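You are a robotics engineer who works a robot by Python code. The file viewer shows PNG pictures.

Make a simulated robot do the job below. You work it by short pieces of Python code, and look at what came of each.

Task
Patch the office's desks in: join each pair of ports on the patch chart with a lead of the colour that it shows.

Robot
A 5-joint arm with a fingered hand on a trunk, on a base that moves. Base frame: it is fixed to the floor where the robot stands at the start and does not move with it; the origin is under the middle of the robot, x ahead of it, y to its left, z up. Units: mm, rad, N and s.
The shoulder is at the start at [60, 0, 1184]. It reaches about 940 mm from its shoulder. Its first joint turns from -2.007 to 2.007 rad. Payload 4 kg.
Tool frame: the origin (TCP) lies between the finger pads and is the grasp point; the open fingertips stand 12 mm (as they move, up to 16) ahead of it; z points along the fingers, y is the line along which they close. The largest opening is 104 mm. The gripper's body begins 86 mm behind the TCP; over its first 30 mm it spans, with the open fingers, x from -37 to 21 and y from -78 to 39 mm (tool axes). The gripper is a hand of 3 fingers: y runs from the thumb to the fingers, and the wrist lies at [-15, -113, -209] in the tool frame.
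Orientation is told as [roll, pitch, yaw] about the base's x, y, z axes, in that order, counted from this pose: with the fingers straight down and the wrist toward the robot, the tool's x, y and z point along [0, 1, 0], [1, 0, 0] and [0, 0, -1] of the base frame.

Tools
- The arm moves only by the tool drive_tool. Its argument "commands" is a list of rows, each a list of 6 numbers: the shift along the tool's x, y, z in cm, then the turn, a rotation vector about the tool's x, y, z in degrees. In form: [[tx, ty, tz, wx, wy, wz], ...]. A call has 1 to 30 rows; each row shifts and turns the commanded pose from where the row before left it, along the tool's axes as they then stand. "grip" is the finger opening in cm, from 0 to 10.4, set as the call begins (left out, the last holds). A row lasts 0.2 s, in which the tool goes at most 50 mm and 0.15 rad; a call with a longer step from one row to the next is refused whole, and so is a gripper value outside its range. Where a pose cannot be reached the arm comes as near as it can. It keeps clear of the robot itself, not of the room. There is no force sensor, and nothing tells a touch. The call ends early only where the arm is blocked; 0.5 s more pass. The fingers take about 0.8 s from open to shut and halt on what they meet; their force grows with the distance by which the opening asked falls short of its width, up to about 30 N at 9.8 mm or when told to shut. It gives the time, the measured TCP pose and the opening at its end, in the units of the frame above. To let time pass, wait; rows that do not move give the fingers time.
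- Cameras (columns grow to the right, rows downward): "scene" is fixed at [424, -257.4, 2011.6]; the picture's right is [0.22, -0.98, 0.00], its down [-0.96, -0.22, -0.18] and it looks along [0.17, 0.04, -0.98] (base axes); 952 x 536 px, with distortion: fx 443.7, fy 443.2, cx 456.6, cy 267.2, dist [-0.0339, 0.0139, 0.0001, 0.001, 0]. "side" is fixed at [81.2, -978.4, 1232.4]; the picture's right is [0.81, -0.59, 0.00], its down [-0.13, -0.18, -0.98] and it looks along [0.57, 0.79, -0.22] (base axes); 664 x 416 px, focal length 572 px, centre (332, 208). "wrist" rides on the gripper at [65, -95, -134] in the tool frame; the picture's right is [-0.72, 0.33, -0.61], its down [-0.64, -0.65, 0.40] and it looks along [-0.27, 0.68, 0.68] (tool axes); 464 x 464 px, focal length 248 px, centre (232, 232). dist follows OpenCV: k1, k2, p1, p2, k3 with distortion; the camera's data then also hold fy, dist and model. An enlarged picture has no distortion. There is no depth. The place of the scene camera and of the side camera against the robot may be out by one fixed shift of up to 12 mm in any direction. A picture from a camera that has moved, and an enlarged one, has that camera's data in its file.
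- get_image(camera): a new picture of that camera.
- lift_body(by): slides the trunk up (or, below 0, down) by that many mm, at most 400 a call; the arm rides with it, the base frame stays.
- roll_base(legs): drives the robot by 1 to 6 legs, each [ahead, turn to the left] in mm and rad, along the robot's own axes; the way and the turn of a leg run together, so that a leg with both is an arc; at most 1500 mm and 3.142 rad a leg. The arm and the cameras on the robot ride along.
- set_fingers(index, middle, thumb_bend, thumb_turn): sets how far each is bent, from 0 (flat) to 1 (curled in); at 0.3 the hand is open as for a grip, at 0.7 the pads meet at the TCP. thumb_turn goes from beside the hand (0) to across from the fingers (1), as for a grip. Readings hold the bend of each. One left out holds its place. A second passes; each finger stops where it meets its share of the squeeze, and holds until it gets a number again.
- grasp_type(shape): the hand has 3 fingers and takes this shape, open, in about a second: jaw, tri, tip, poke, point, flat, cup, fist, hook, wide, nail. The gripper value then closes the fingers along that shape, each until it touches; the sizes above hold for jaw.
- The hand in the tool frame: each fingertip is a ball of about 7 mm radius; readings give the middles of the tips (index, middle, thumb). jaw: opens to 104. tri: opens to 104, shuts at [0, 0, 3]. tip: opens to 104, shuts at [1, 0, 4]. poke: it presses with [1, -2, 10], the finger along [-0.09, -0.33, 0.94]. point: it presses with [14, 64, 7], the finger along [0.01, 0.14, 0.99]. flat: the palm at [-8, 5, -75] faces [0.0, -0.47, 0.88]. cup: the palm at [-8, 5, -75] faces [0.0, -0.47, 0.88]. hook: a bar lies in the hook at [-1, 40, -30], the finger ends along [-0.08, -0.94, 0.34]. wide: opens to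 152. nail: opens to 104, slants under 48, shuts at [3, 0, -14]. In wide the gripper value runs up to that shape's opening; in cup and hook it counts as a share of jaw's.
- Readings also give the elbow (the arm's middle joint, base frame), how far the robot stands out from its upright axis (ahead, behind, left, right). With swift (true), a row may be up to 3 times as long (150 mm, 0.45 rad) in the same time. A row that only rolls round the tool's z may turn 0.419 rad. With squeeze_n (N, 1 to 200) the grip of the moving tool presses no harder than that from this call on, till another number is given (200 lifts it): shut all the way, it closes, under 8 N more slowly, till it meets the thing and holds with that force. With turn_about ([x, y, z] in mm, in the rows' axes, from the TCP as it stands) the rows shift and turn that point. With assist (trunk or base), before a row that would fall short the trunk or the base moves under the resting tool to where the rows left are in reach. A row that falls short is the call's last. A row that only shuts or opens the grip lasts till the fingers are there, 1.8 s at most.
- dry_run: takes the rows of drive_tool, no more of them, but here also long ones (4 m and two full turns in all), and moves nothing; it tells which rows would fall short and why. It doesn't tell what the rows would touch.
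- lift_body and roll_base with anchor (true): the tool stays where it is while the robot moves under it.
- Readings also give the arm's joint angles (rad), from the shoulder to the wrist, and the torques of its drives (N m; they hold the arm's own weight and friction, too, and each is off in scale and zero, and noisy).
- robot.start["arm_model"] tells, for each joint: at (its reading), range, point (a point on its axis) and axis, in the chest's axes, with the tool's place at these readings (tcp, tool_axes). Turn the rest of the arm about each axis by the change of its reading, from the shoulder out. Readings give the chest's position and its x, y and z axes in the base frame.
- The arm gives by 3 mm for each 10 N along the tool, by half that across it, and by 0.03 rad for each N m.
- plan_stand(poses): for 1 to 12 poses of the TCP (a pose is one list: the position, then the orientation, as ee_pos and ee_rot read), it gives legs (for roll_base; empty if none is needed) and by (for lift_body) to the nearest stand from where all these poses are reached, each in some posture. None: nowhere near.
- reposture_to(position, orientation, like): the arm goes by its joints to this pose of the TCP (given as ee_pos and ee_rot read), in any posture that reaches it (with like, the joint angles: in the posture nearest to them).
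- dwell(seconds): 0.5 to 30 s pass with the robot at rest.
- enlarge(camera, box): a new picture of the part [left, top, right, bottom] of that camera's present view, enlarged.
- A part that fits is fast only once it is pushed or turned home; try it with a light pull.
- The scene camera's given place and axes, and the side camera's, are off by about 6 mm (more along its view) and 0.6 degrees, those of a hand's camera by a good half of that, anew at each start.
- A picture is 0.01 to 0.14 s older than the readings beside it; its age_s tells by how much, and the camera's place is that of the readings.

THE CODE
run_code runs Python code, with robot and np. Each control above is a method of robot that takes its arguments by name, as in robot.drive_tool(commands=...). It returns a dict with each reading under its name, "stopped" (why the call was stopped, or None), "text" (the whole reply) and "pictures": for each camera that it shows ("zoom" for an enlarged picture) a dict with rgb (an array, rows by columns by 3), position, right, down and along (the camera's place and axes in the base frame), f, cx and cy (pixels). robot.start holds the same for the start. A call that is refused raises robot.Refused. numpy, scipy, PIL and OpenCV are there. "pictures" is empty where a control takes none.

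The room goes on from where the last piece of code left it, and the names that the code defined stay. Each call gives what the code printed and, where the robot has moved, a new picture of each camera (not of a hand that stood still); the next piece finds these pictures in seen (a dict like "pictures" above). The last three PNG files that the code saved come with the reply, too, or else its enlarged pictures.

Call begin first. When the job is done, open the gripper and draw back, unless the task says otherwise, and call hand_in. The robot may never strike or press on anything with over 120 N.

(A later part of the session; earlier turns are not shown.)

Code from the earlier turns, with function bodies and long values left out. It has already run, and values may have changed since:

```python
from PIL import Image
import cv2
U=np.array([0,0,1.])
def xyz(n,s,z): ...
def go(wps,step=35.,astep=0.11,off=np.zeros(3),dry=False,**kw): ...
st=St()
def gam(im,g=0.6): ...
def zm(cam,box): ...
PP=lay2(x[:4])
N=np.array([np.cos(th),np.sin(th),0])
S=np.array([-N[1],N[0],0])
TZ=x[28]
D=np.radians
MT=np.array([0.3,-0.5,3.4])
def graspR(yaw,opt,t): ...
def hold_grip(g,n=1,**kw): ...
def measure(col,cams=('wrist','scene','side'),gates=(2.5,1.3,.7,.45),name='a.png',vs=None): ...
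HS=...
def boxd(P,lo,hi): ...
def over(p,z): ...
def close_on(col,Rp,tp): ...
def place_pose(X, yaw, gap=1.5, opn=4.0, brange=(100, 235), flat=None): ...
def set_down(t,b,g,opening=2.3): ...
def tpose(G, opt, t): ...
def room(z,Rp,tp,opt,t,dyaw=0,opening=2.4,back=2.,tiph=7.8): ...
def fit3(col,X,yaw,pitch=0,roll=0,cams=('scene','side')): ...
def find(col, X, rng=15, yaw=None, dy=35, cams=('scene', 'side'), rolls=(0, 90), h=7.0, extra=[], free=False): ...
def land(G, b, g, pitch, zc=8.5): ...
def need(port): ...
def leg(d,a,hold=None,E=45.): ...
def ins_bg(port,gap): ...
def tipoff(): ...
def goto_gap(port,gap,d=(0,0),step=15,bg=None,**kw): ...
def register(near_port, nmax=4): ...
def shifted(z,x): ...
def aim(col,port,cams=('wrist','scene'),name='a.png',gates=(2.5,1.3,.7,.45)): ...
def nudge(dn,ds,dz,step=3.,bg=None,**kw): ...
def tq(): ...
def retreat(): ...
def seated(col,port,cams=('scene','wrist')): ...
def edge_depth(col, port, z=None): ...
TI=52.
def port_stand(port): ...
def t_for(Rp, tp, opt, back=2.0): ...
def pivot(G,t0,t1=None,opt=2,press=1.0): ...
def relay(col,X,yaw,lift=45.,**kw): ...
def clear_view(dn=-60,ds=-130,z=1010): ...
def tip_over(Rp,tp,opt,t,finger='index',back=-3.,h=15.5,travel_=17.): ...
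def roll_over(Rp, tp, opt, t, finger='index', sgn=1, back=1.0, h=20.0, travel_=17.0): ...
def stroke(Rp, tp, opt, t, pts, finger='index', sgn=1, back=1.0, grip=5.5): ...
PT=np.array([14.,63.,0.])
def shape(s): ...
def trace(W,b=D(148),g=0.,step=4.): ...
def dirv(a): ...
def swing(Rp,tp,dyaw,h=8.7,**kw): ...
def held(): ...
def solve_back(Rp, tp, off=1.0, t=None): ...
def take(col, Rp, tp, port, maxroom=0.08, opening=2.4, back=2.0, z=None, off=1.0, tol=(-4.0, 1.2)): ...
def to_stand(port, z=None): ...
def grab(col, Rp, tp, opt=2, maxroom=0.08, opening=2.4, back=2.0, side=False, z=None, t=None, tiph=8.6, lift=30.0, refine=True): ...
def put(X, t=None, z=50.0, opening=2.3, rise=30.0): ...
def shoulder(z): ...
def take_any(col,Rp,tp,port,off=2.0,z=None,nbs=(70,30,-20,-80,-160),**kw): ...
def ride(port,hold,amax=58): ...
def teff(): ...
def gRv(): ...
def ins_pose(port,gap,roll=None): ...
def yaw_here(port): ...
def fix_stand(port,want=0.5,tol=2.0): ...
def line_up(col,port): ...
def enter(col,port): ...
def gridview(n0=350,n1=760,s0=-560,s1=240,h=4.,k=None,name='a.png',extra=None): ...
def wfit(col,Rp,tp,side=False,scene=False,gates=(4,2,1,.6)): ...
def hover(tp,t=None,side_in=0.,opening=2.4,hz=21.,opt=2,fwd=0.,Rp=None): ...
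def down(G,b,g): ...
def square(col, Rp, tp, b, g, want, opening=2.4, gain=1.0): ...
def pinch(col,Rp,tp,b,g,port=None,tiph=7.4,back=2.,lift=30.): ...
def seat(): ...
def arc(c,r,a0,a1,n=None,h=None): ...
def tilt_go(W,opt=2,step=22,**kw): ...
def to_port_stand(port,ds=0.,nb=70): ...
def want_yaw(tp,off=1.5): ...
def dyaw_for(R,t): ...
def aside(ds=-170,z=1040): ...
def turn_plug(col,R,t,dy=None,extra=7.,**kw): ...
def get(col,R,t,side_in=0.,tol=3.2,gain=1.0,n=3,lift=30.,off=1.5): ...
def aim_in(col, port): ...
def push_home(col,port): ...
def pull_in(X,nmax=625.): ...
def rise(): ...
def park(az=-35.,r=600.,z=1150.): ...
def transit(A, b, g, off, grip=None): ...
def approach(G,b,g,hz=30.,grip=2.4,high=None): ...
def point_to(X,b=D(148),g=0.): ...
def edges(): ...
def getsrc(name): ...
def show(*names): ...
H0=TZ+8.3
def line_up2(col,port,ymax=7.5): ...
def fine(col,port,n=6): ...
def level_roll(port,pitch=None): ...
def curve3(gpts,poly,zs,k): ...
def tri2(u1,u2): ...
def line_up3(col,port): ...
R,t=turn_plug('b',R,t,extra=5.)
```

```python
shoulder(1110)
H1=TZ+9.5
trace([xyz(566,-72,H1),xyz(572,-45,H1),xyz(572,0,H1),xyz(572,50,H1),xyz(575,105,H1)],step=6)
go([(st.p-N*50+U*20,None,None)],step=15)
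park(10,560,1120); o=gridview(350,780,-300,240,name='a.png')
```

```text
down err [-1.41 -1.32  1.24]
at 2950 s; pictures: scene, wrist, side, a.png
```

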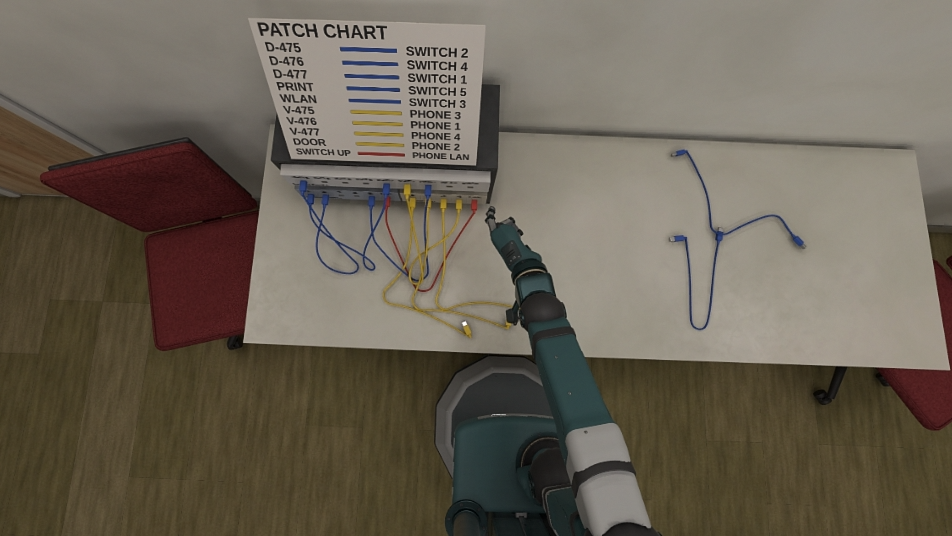

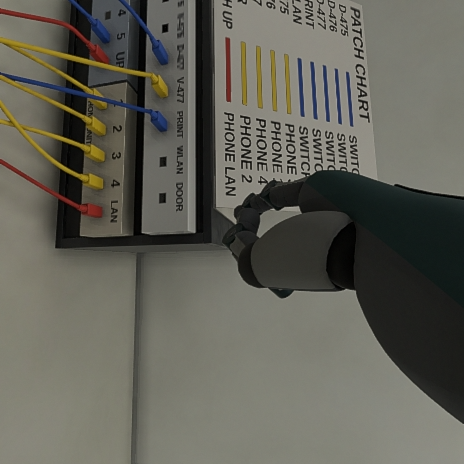

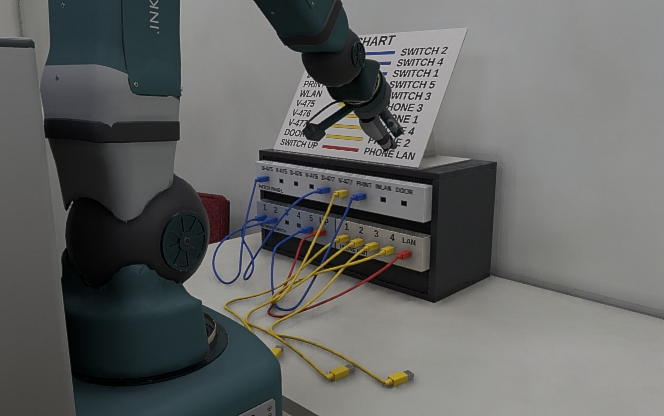

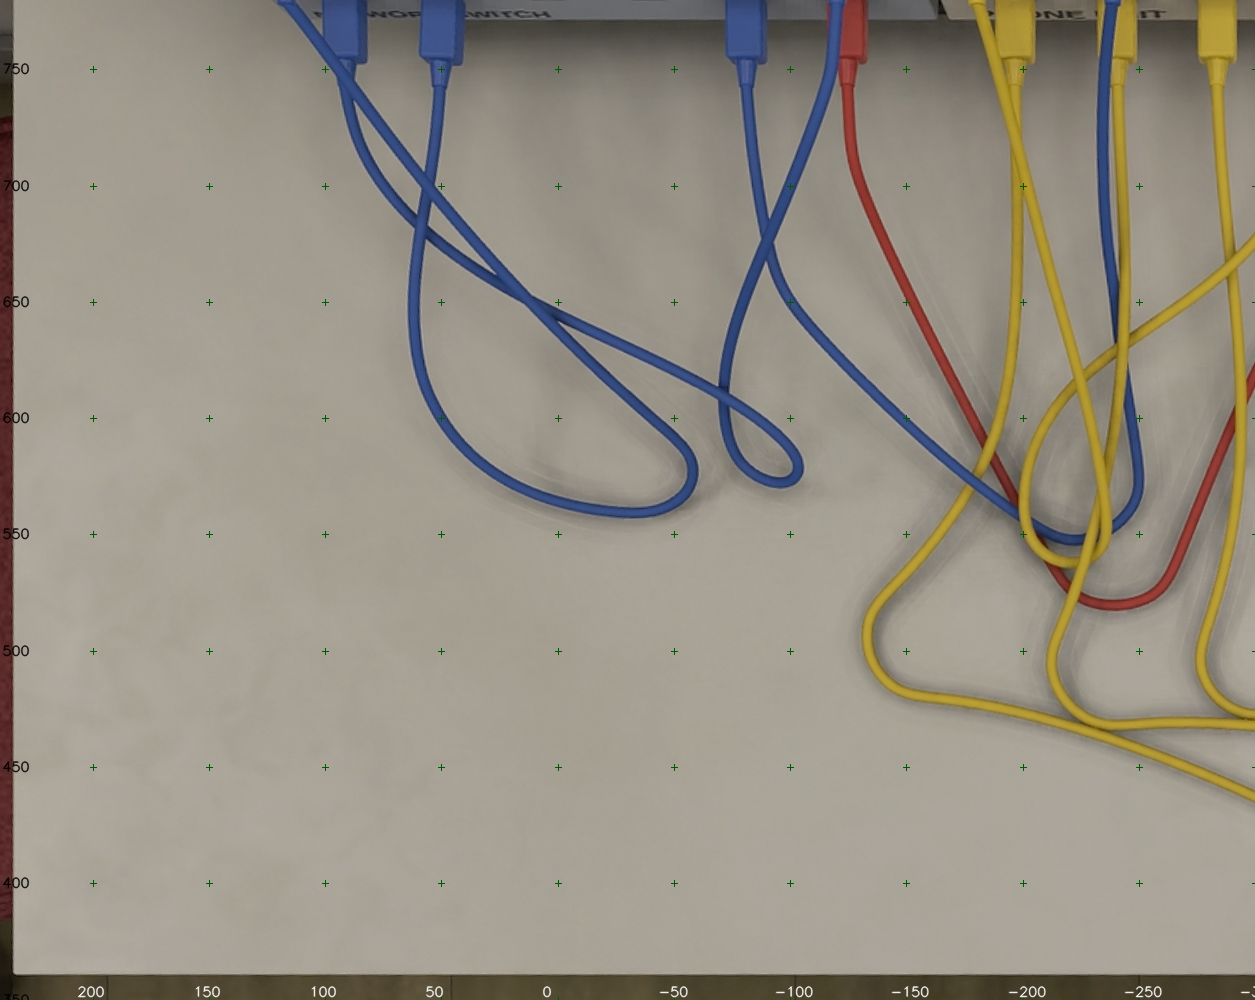

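```python
z=zm('side',(190,165,350,300)); im=cv2.resize(z['rgb'],None,fx=2,fy=2); Image.fromarray(gam(im,0.8)).save('a.png'); print(im.shape)
print(HS.round(0).tolist())
```

```text
(832, 1328, 3)
[[0.0, -27.0, -15.0, 11.0], [2.0, 22.0, -13.0, 11.0], [0.0, -42.0, -45.0, 13.0], [5.0, 34.0, -35.0, 13.0], [-14.0, 35.0, -35.0, 13.0], [-11.0, 10.0, -30.0, 11.0], [0.0, -35.0, -75.0, 24.0], [10.0, 35.0, -80.0, 14.0], [-16.0, 35.0, -80.0, 14.0], [-6.0, 0.0, -100.0, 28.0], [-8.0, -45.0, -115.0, 32.0], [-15.0, -70.0, -150.0, 45.0], [-15.0, -113.0, -209.0, 52.0], [65.0, -95.0, -134.0, 25.0], [40.0, -90.0, -145.0, 14.0]]
at 2950 s; pictures: a.png
```

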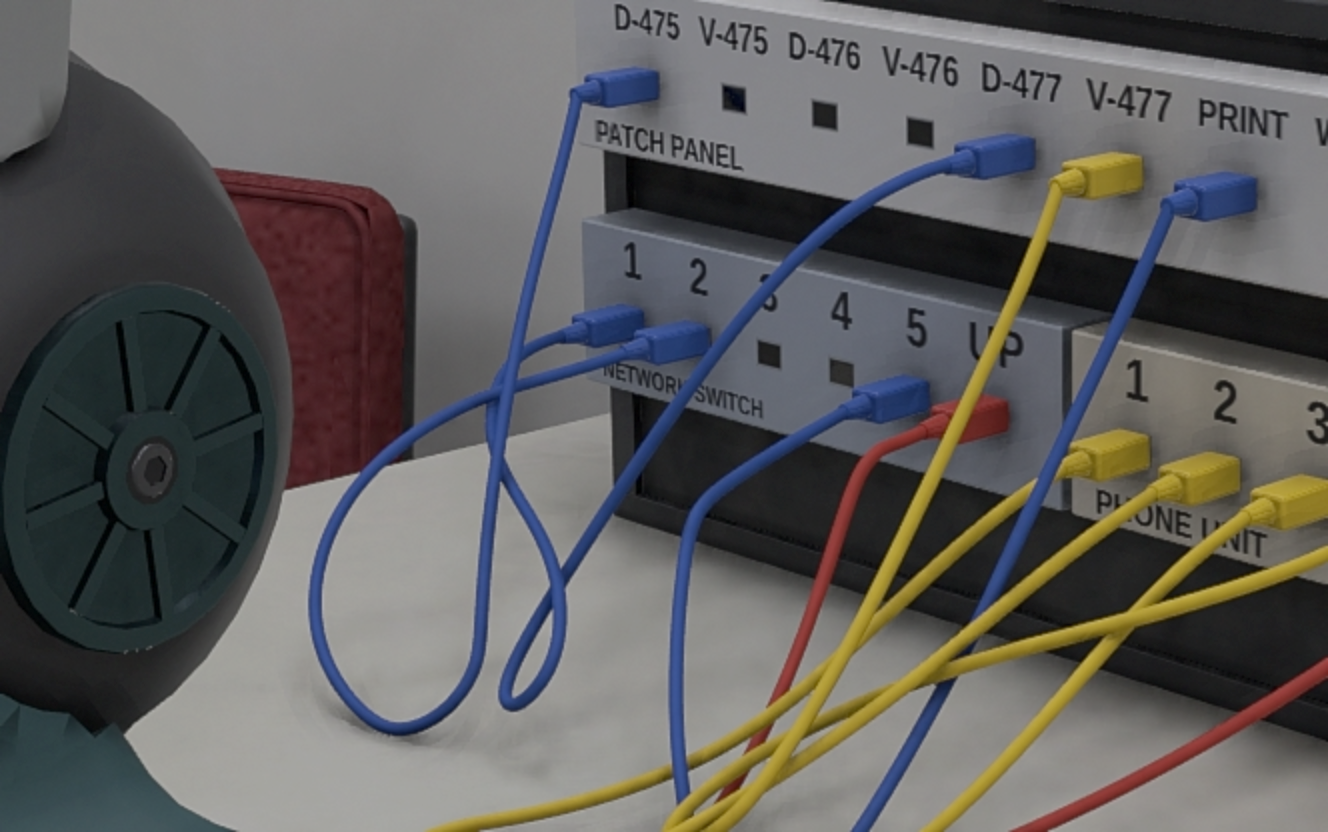

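```python
c475=curve3([(775,113),(750,94),(700,56),(650,11),(610,-33),(590,-54)],[(575,95),(555,180),(530,280),(510,380),(497,470),(487,570),(478,660),(460,700)],z,2); print(c475)
c477=curve3([(750,-119),(725,-110),(700,-100),(680,-90),(650,-79),(612,-71)],[(955,160),(900,180),(840,220),(780,280),(720,345),(660,435),(600,525),(560,585),(520,655)],z,2); print(c477)
def dens(c): return np.vstack([np.linspace(c[i,:3],c[i+1,:3],8) for i in range(len(c)-1)])
for port in ('S3','S4'):
    Rg=graspR(D(1.),2,D(TI))
    for gap in (35,0,-13):
        p_=PP[port]-N*(gap+28)-Rg@MT+U*1.5; Xs=HS[:,:3]@Rg.T+p_; Pn=np.c_[Xs@N,Xs@S,Xs[:,2]-TZ]
        o=[]
        for c in (c475,c477):
            d=np.linalg.norm(Pn[:,None]-dens(c)[None],axis=2).min(1)-HS[:,3]-2.5; o.append((int(d.min()),int(d.argmin())))
        print(port,gap,o)
print(Pn.round(0))
```

```text
[[713.  44. 189.   0.]
 [698.  35. 168.   0.]
 [667.  16. 126.   0.]
 [632. -12.  83.   0.]
 [599. -47.  61.   1.]
 [583. -62.  40.   0.]]
[[ 692. -152.  187.    1.]
 [ 675. -142.  175.    1.]
 [ 659. -129.  155.    0.]
 [ 646. -117.  135.    0.]
 [ 628.  -99.   98.    0.]
 [ 602.  -82.   53.    1.]]
S3 35 [(-9, 4), (32, 2)]
S3 0 [(5, 7), (29, 11)]
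S3 -13 [(-4, 7), (22, 11)]
S4 35 [(15, 3), (-1, 2)]
S4 0 [(26, 7), (1, 6)]
S4 -13 [(26, 7), (-1, 10)]
[[ 722.  -87.  108.]
 [ 721.  -38.  105.]
 [ 698. -102.  126.]
 [ 702.  -26.  116.]
 [ 713.  -25.  131.]
 [ 716.  -50.  126.]
 [ 675.  -96.  145.]
 [ 663.  -26.  140.]
 [ 679.  -26.  161.]
 [ 658.  -61.  165.]
 [ 648. -106.  176.]
 [ 625. -132.  203.]
 [ 580. -175.  239.]
 [ 589. -157.  130.]
 [ 596. -152.  156.]]
at 2950 s; pictures: none, as the robot has not moved
```

```python
shoulder(1200)
trace([xyz(470,-987,H0),xyz(450,-982,H0),xyz(425,-955,H0),xyz(412,-920,H0),xyz(415,-880,H0),xyz(440,-820,H0),xyz(480,-770,H0),xyz(515,-735,H0)],step=7)
go([(st.p+U*40+N*70,None,None)],step=20); park(5,560,1120)
o=gridview(370,1000,-1400,-450,name='a.png')
```

```text
down err [0.14 0.82 1.15]
at 2981 s; pictures: scene, wrist, side, a.png
```

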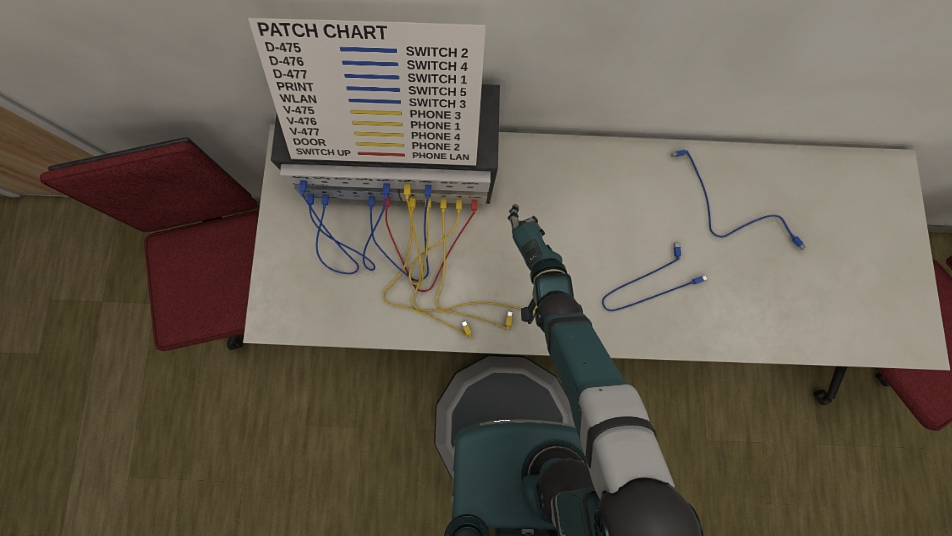

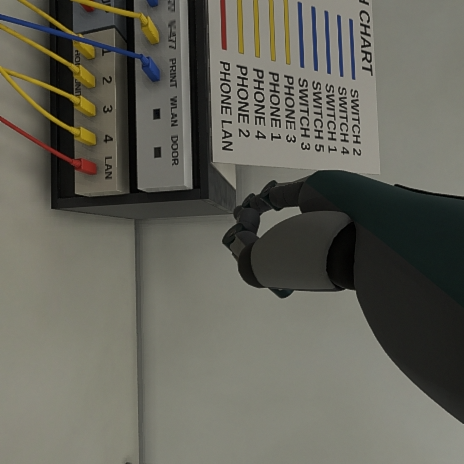

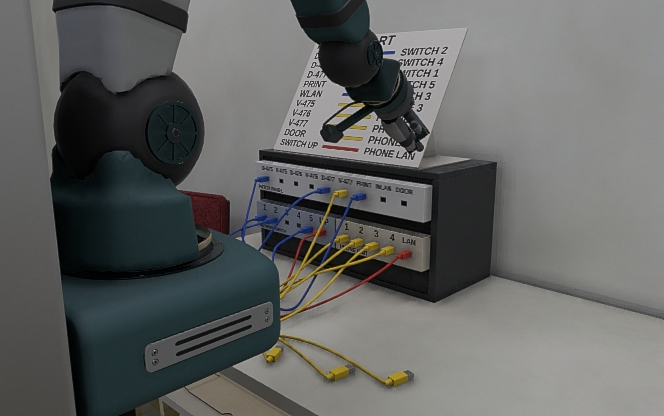

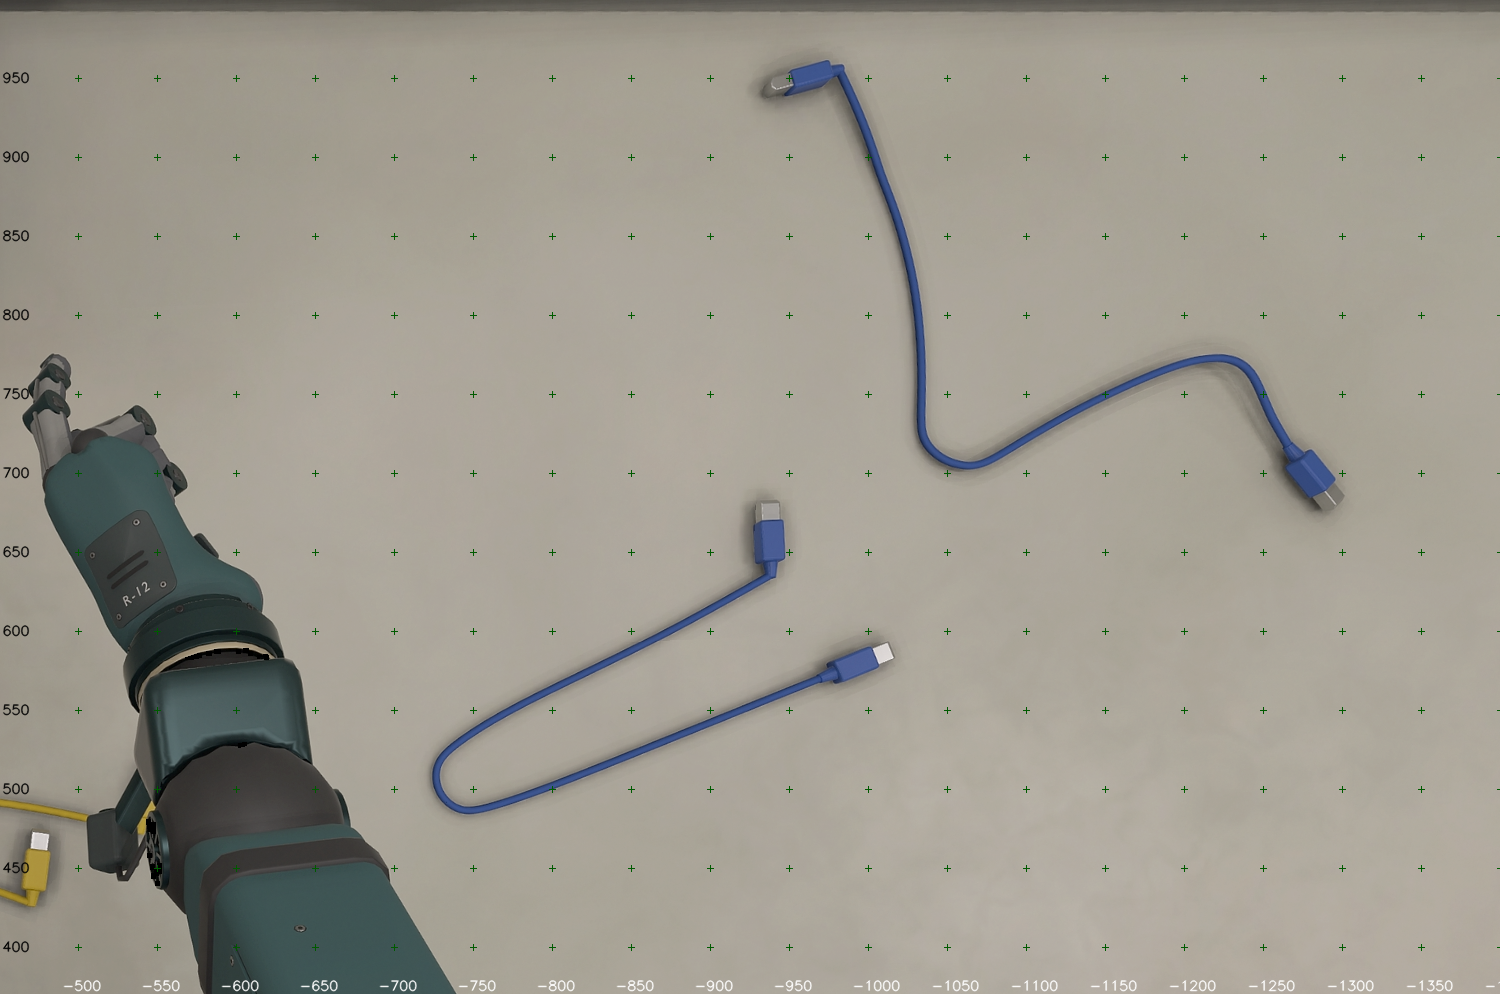

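```python
trace([xyz(512,-748,H0),xyz(496,-740,H0),xyz(482,-732,H0),xyz(468,-722,H0)],step=5)
go([(st.p+U*40+N*110,None,None)],step=20); park(5,560,1120)
to_port_stand('WLAN'); shoulder(1180); park(25,560,1120)
o=gridview(370,1000,-1400,-450,name='a.png')
R,t=find('b',xyz(575,-975,TZ+6),rng=25,yaw=-60,dy=20,cams=('scene',),rolls=(0,)); print(want_yaw(t))
```

```text
down err [0.36 0.11 0.68]
Traceback (most recent call last):
  File "code222", line 1, in <module>
    trace([xyz(512,-748,H0),xyz(496,-740,H0),xyz(482,-732,H0),xyz(468,-722,H0)],step=5)
    ~~~~~^^^^^^^^^^^^^^^^^^^^^^^^^^^^^^^^^^^^^^^^^^^^^^^^^^^^^^^^^^^^^^^^^^^^^^^^^^^^^^
RuntimeError: out of reach at [ 407.47 -700.3   833.02] q=[ 0.57  0.81  0.    2.56  0.   -0.79  0.  ] D=269
at 2989 s; pictures: scene, wrist, side
```

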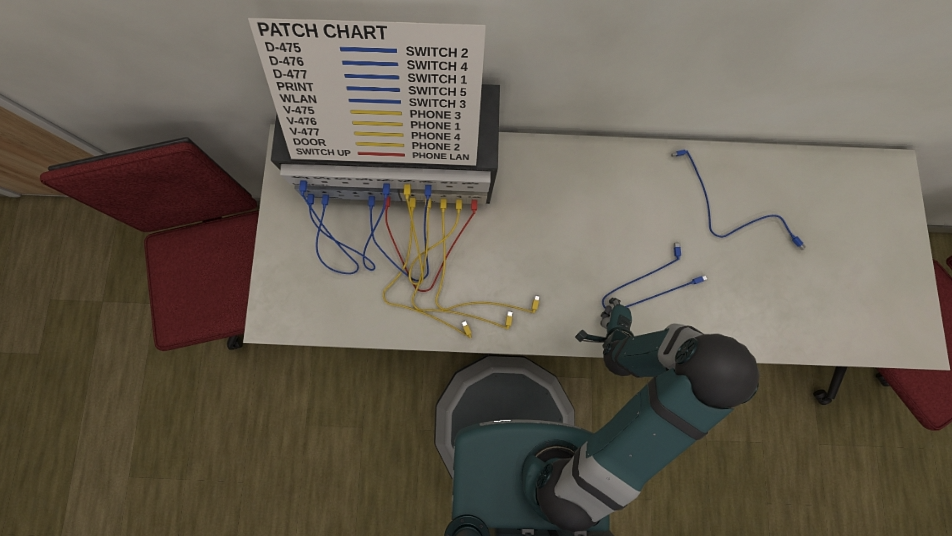

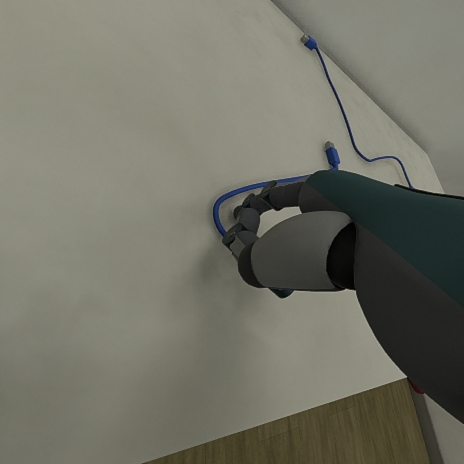

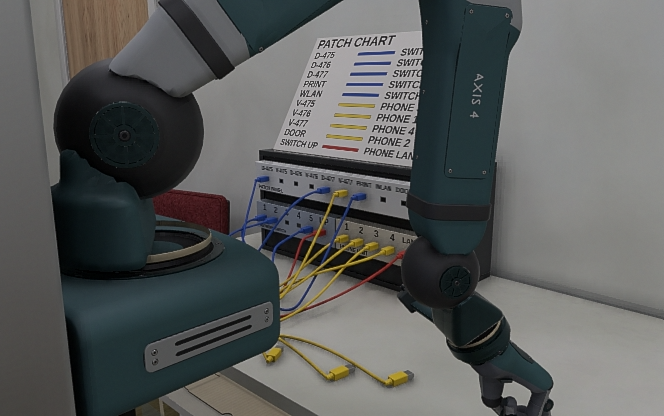

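```python
go([(st.p+U*8,None,None)],step=4); shoulder(1280); b=D(148)
go([(xyz(512,-748,H0),b,0.)],off=PT,step=3); go([(X,b,0.) for X in [xyz(496,-740,H0),xyz(482,-732,H0),xyz(468,-722,H0)]],off=PT,step=5)
go([(st.p+U*30,None,None)],step=10); go([(st.p+U*40+N*130,None,None)],step=20); park(5,580,1120)
to_port_stand('WLAN'); shoulder(1180); park(25,560,1120)
o=gridview(370,1000,-1400,-450,name='a.png')
R,t=find('b',xyz(575,-975,TZ+6),rng=25,yaw=-60,dy=20,cams=('scene',),rolls=(0,)); print(want_yaw(t))
```

```text
base [  70.11 -865.53    0.01]
found b [ 568.05 -964.26  825.9 ] ypr [-65.36   3.19  -3.42] det 0.79 n [118] score 107
-51.519851396518256
at 3026 s; pictures: scene, wrist, side, a.png
```

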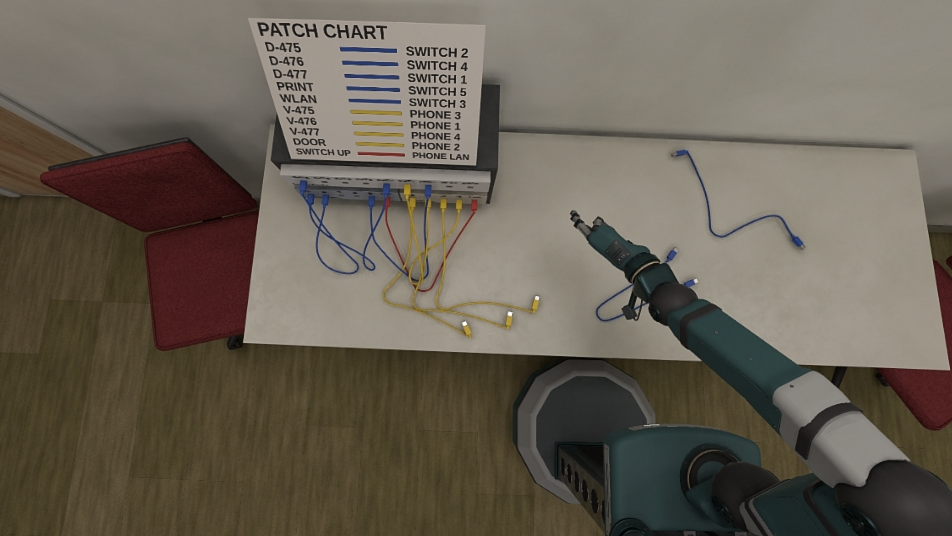

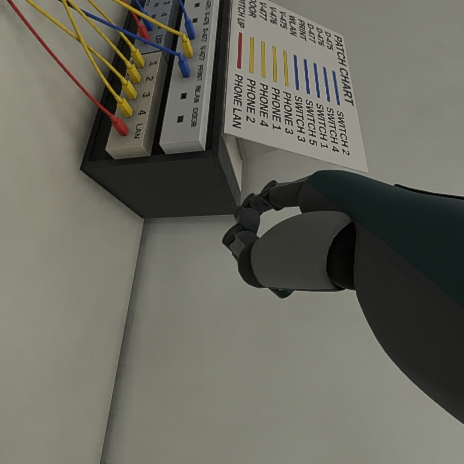

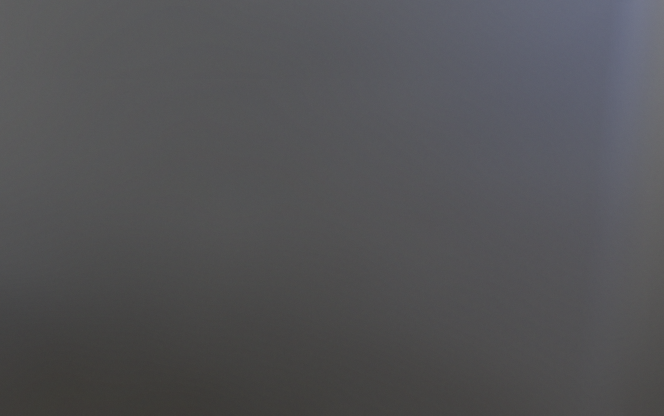

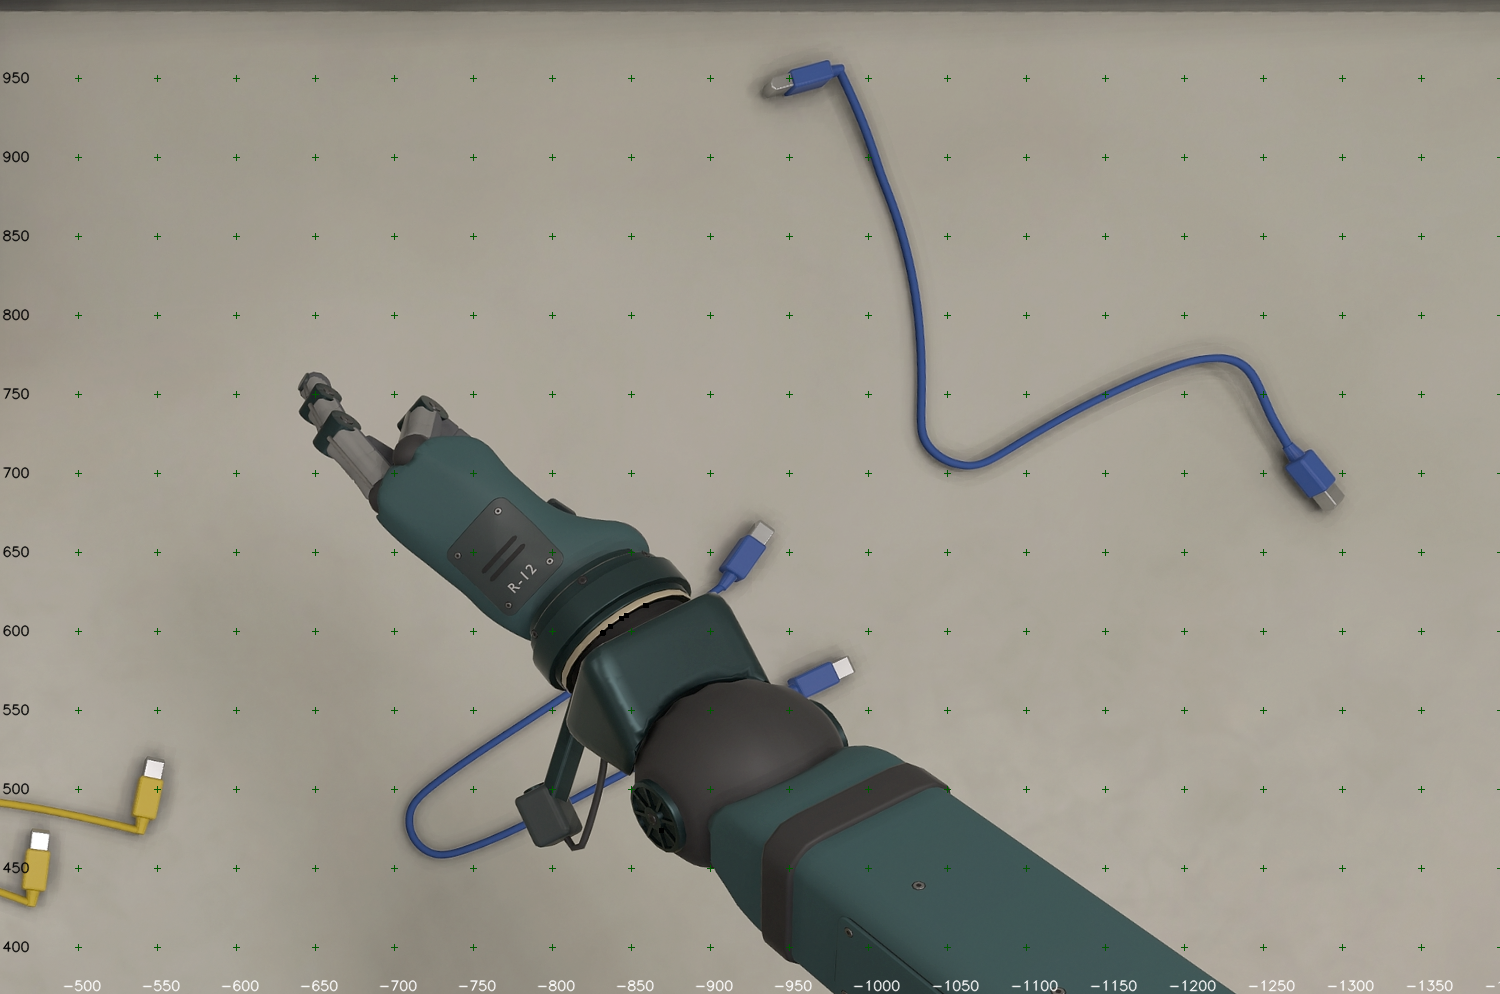

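```python
shoulder(1230)
u=dirv(D(25)); P0=over(t,H0)+R[:,0]*4
trace([P0-u*21,P0-u*10,P0+dirv(D(30))*22],step=4)
go([(st.p+U*40+N*60,None,None)],step=20); park(42,600,1120)
R,t=find('b',t+u*35,rng=20,yaw=-54,dy=20,cams=('scene',),rolls=(0,)); print(want_yaw(t))
o=gridview(400,760,-1100,-650,name='a.png')
```

```text
down err [-0.54 -0.04 -0.28]
found b [ 597.93 -945.52  825.91] ypr [-48.51  -2.06 -10.24] det 0.93 n [127] score 86
-48.81999779774492
at 3048 s; pictures: scene, wrist, side, a.png
```

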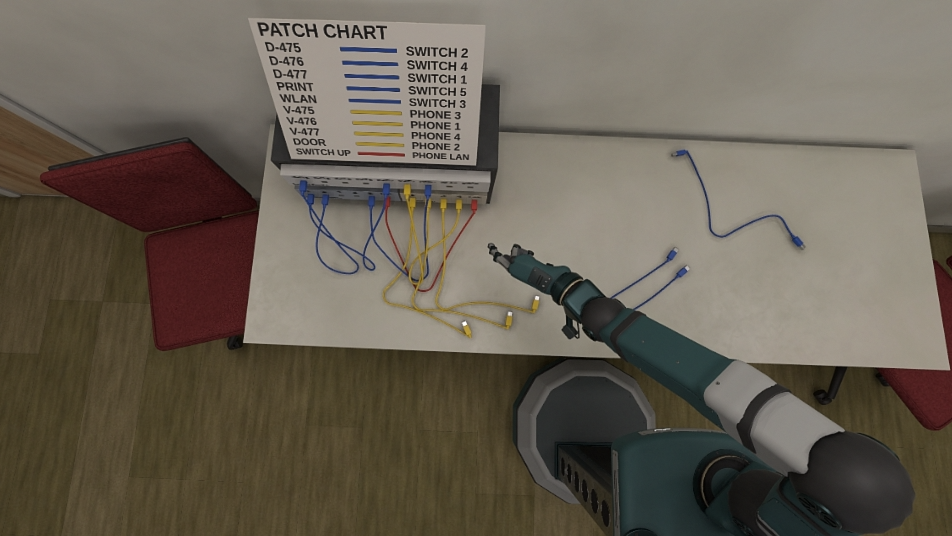

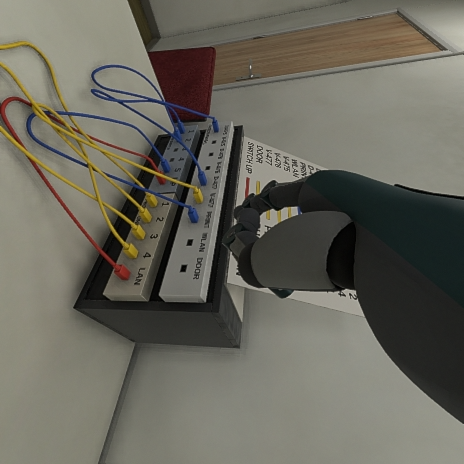

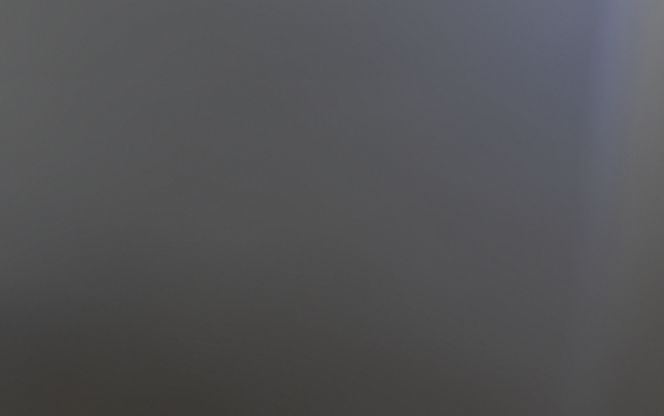

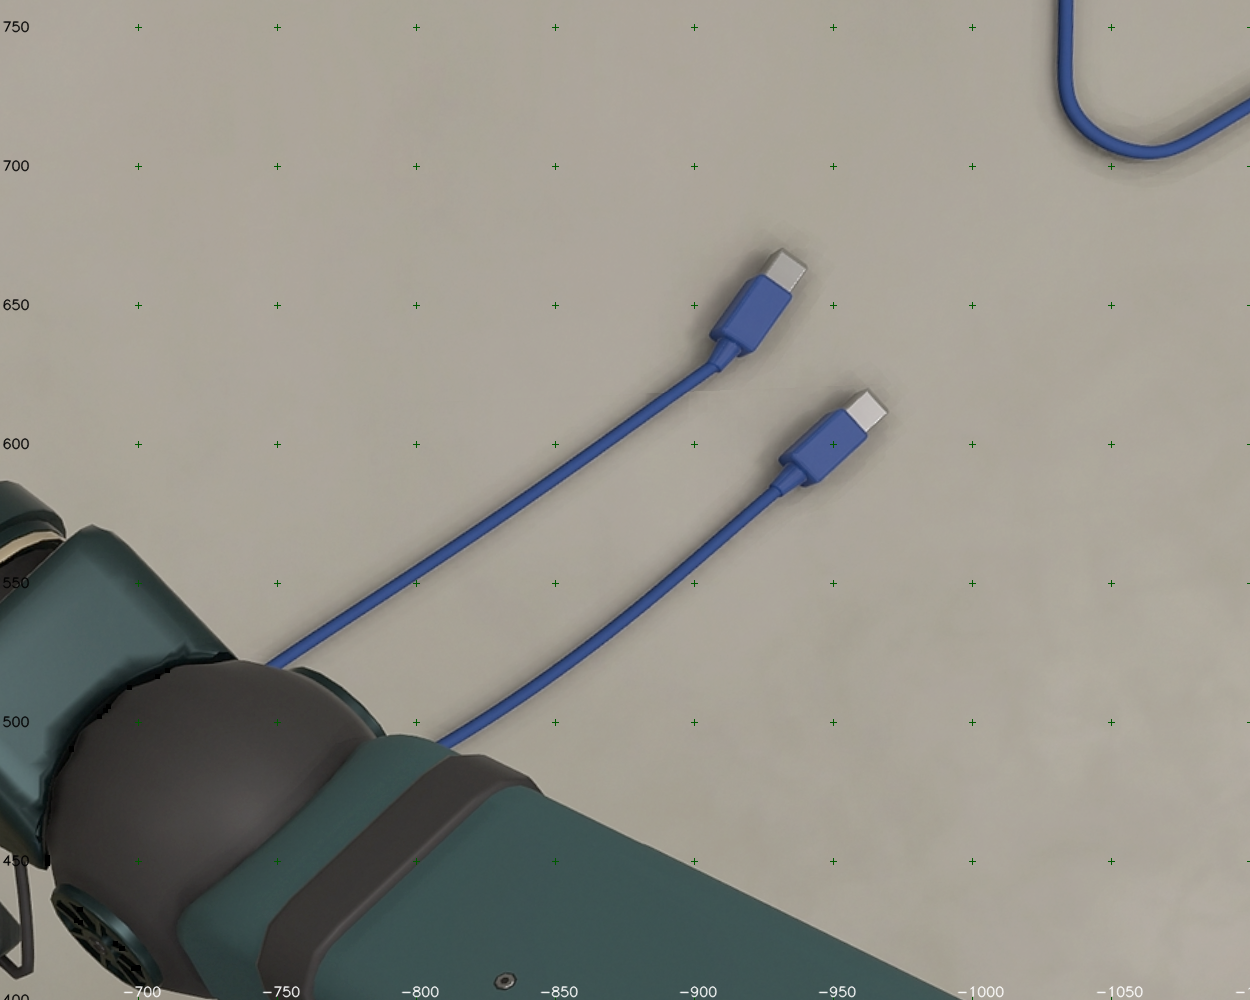

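```python
shoulder(1190); get('b',R,t); assert seat()[1]<3.3
```

```text
hand yaw -50.2
wfit [ 598.67 -945.24  825.17] [-47.21   0.37  -1.46] [168]
down err [-0.48 -0.37  0.76]
plug [ 598.4 -943.9  856.4] ypr [-50.5  -2.3  -4. ] in tool [0.8 0.6 5.9] ([89, 39], [0.15, 0.08])
seat: along -2.0, over the middle 2.0, skew -0.4, t_eff 49.6
seat: along -2.0, over the middle 2.0, skew -0.4, t_eff 49.6
at 3062 s; pictures: scene, wrist, side, b.png
```

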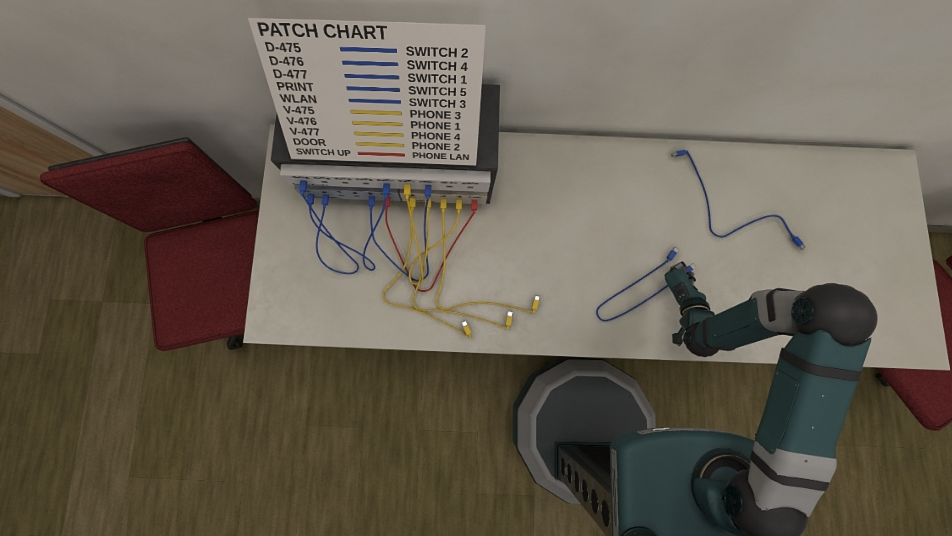

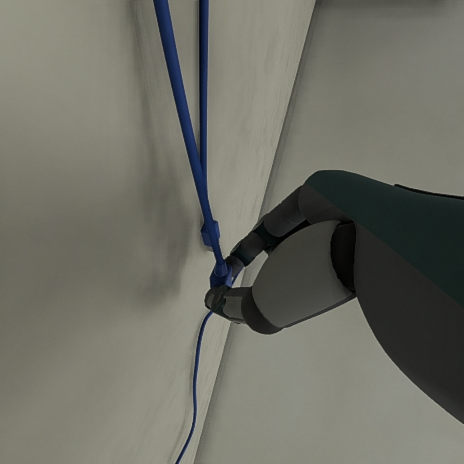

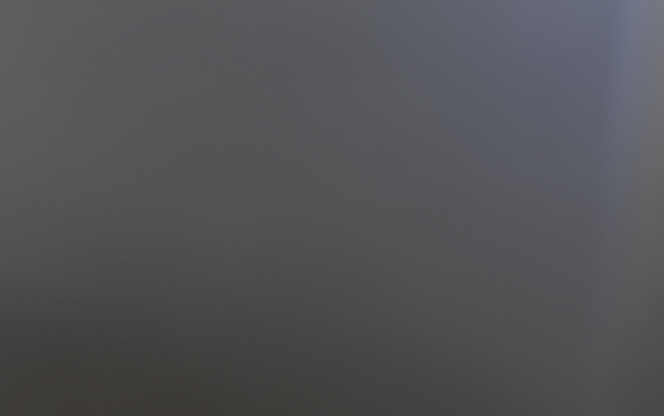

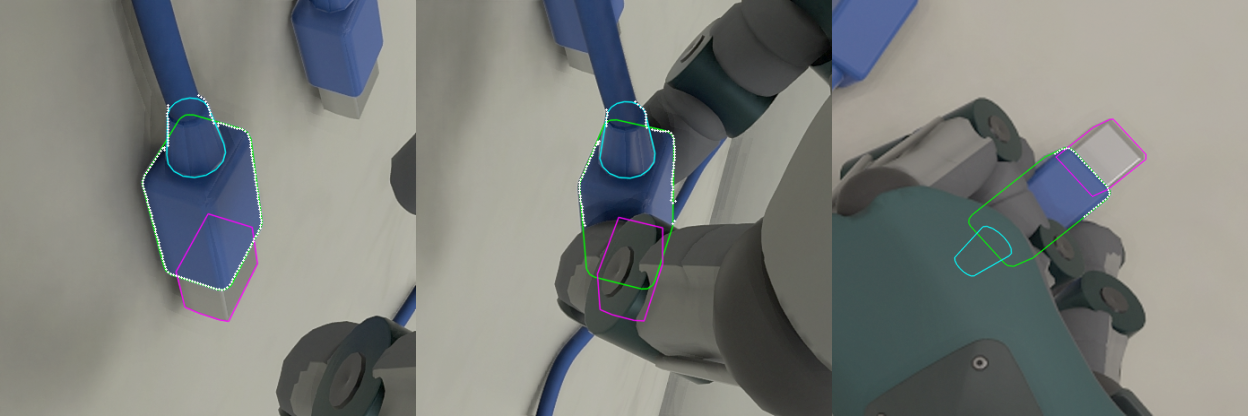

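```python
hold_grip(0,1,squeeze_n=15)
tilt_go([(630,-935,110,64),(660,-900,210,84),(680,-850,330,100),(680,-720,420,108),(660,-560,400,105)],step=26); assert held()
measure('b',cams=('wrist','scene'),name='b.png',gates=(4,2,1,.5)); seat()
```

```text
plug [ 662.9 -559.1 1219. ] ypr [ -3.4 -56.1  -2.1] in tool [ 0.5 -1.1  6. ] ([77, 122], [0.23, 0.15])
seat: along -2.5, over the middle 1.6, skew 0.1, t_eff 49.2
at 3069 s; pictures: scene, wrist, side, b.png
```

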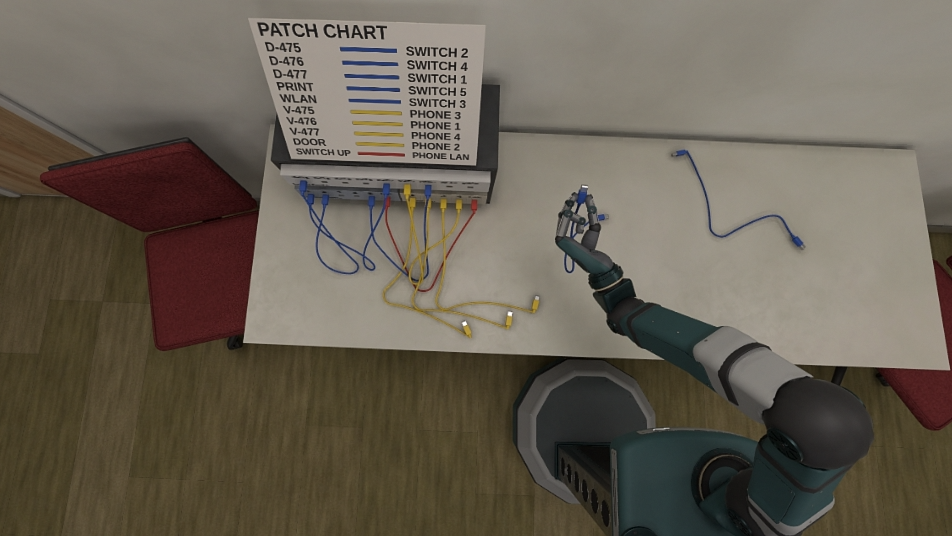

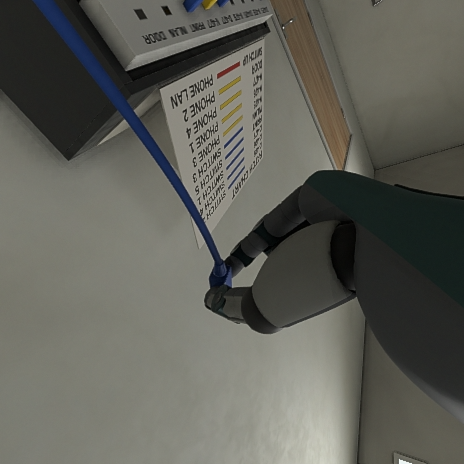

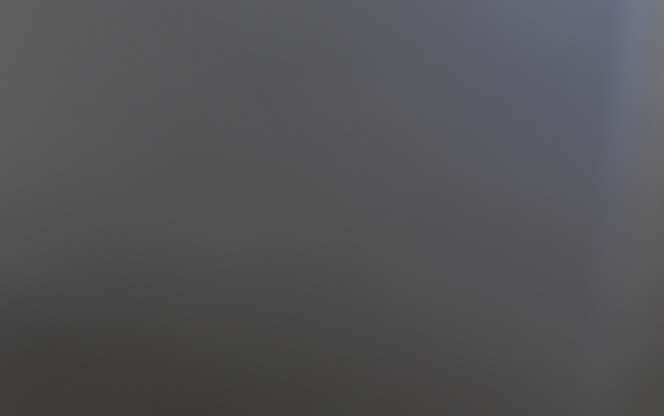

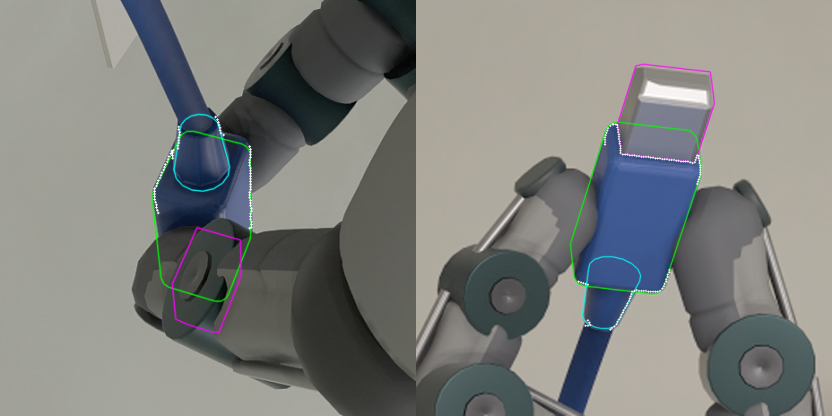

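```python
tilt_go([(640,-440,340,95),(640,-350,275,75),(660,-310,225,60),(672,-303,205,52)],step=20); assert held()
measure('b',cams=('wrist','scene'),name='b.png',gates=(4,2,1,.5)); seat(); print(yaw_here('WLAN'))
```

```text
plug [ 672.3 -302.8 1023.7] ypr [ 4.3 -8.8 -0.3] in tool [ 1.4 -0.9  4.9] ([101, 67], [0.15, 0.18])
seat: along -0.1, over the middle 2.0, skew 0.0, t_eff 43.1
(np.float64(1.3286740705399027), np.float64(639.8839138732188))
at 3075 s; pictures: scene, wrist, side, b.png
```

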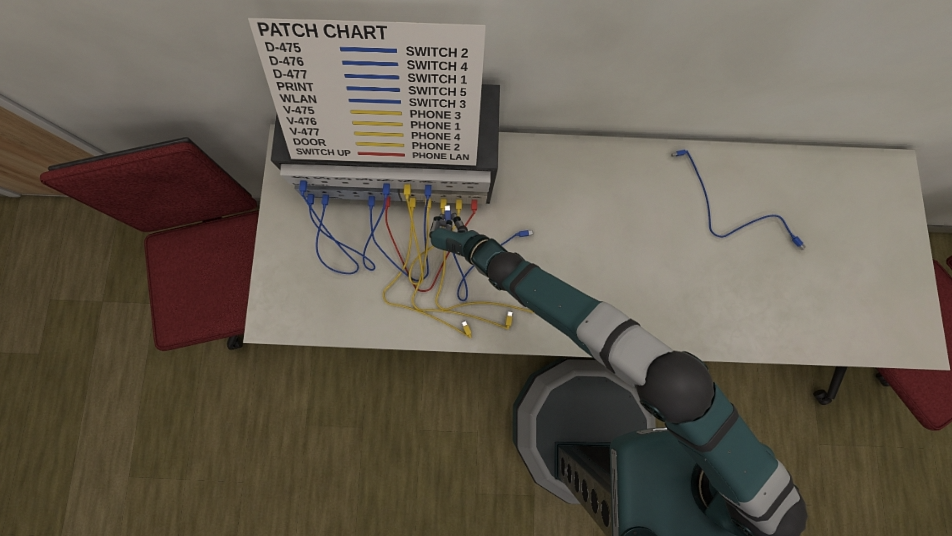

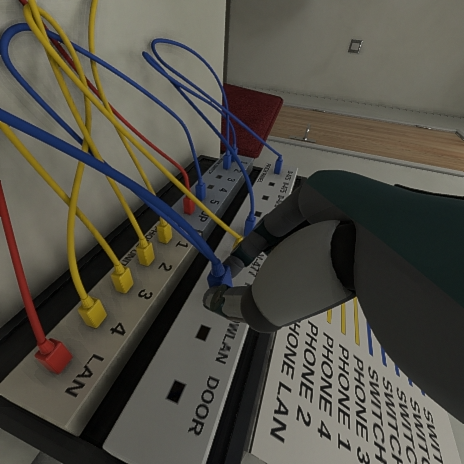

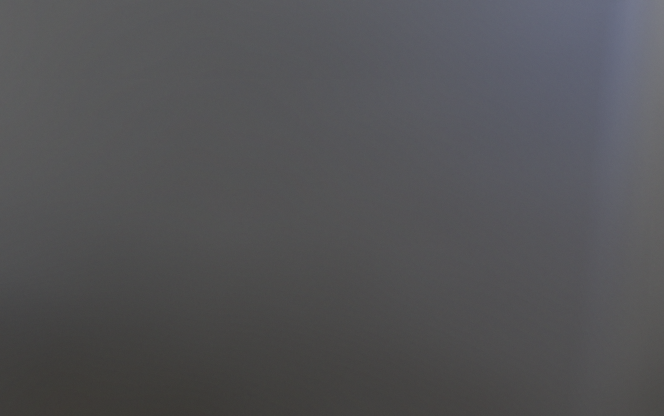

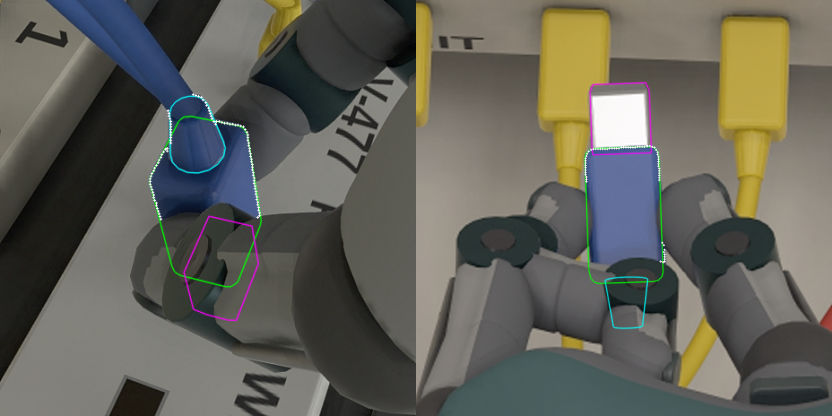

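```python
line_up3('b','WLAN'); enter('b','WLAN'); push_home('b','WLAN'); park(-25,560,1150); edges(); o=gridview(350,800,-750,100,name='b.png')
```

```text
tip [-11.07  -0.36   0.53] ypr [ 4.2 -8.9 -0.6] reg 1 ([98, 67], [0.14, 0.09])
tip [-11.08  -0.39   0.58] ypr [ 4.1 -8.9 -0.4] reg 1 ([97, 65], [0.12, 0.1])
tip [-3.28  1.93  0.7 ] ypr [ 4.5 -8.8 -2.1] reg 1 ([96, 65], [0.14, 0.11])
tip [-3.23  0.59  0.42] ypr [ 4.2 -9.  -2.1] reg 1 ([99, 65], [0.14, 0.1])
tip [-3.09 -0.25  0.12] ypr [ 4.  -9.2 -2.3] reg 1 ([97, 69], [0.14, 0.09])
tip [ 2.28  0.27 -0.11] ypr [  3.3 -10.3  -1.6] reg 1 ([98, 63], [0.12, 0.08])
tip [ 3.67 -0.12  0.08] ypr [ 3.1  0.2 -0.8] reg 1 ([87, 64], [0.12, 0.07])
 J1 1.7
tip [ 7.32  0.14 -0.01] ypr [ 2.5  0.8 -0.3] reg 1 ([88, 58], [0.11, 0.11])
 J1 3.8 edge -6.0
tip [10.69  0.3  -0.14] ypr [0.7 1.2 1.2] reg 1 ([86, 51], [0.13, 0.09])
 J1 5.6 edge -2.6
tip [12.76  0.31  0.04] ypr [ 2.  -0.2 -5.1] reg 1 ([95, 45], [0.14, 0.1])
 J1 6.9 edge -0.7
tip [13.47  0.16  0.04] ypr [ 0.5 -0.1 -4.7] reg 1 ([85, 52], [0.11, 0.11])
 J1 8.5 edge 0.1
 pull J1 0.2 edge -0.0
WLAN edge after release -0.0
{'D475': -0.0, 'D477': -0.1, 'V477': 0.1, 'PRINT': -0.0, 'WLAN': -0.0, 'S1': 0.1, 'S2': -0.5, 'S5': -0.0, 'UP': -0.5, 'P1': 0.1, 'P2': -12.2, 'P3': 0.1, 'P4': -0.0, 'LAN': 0.1}
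at 3102 s; pictures: scene, wrist, side, a.png, b.png
```

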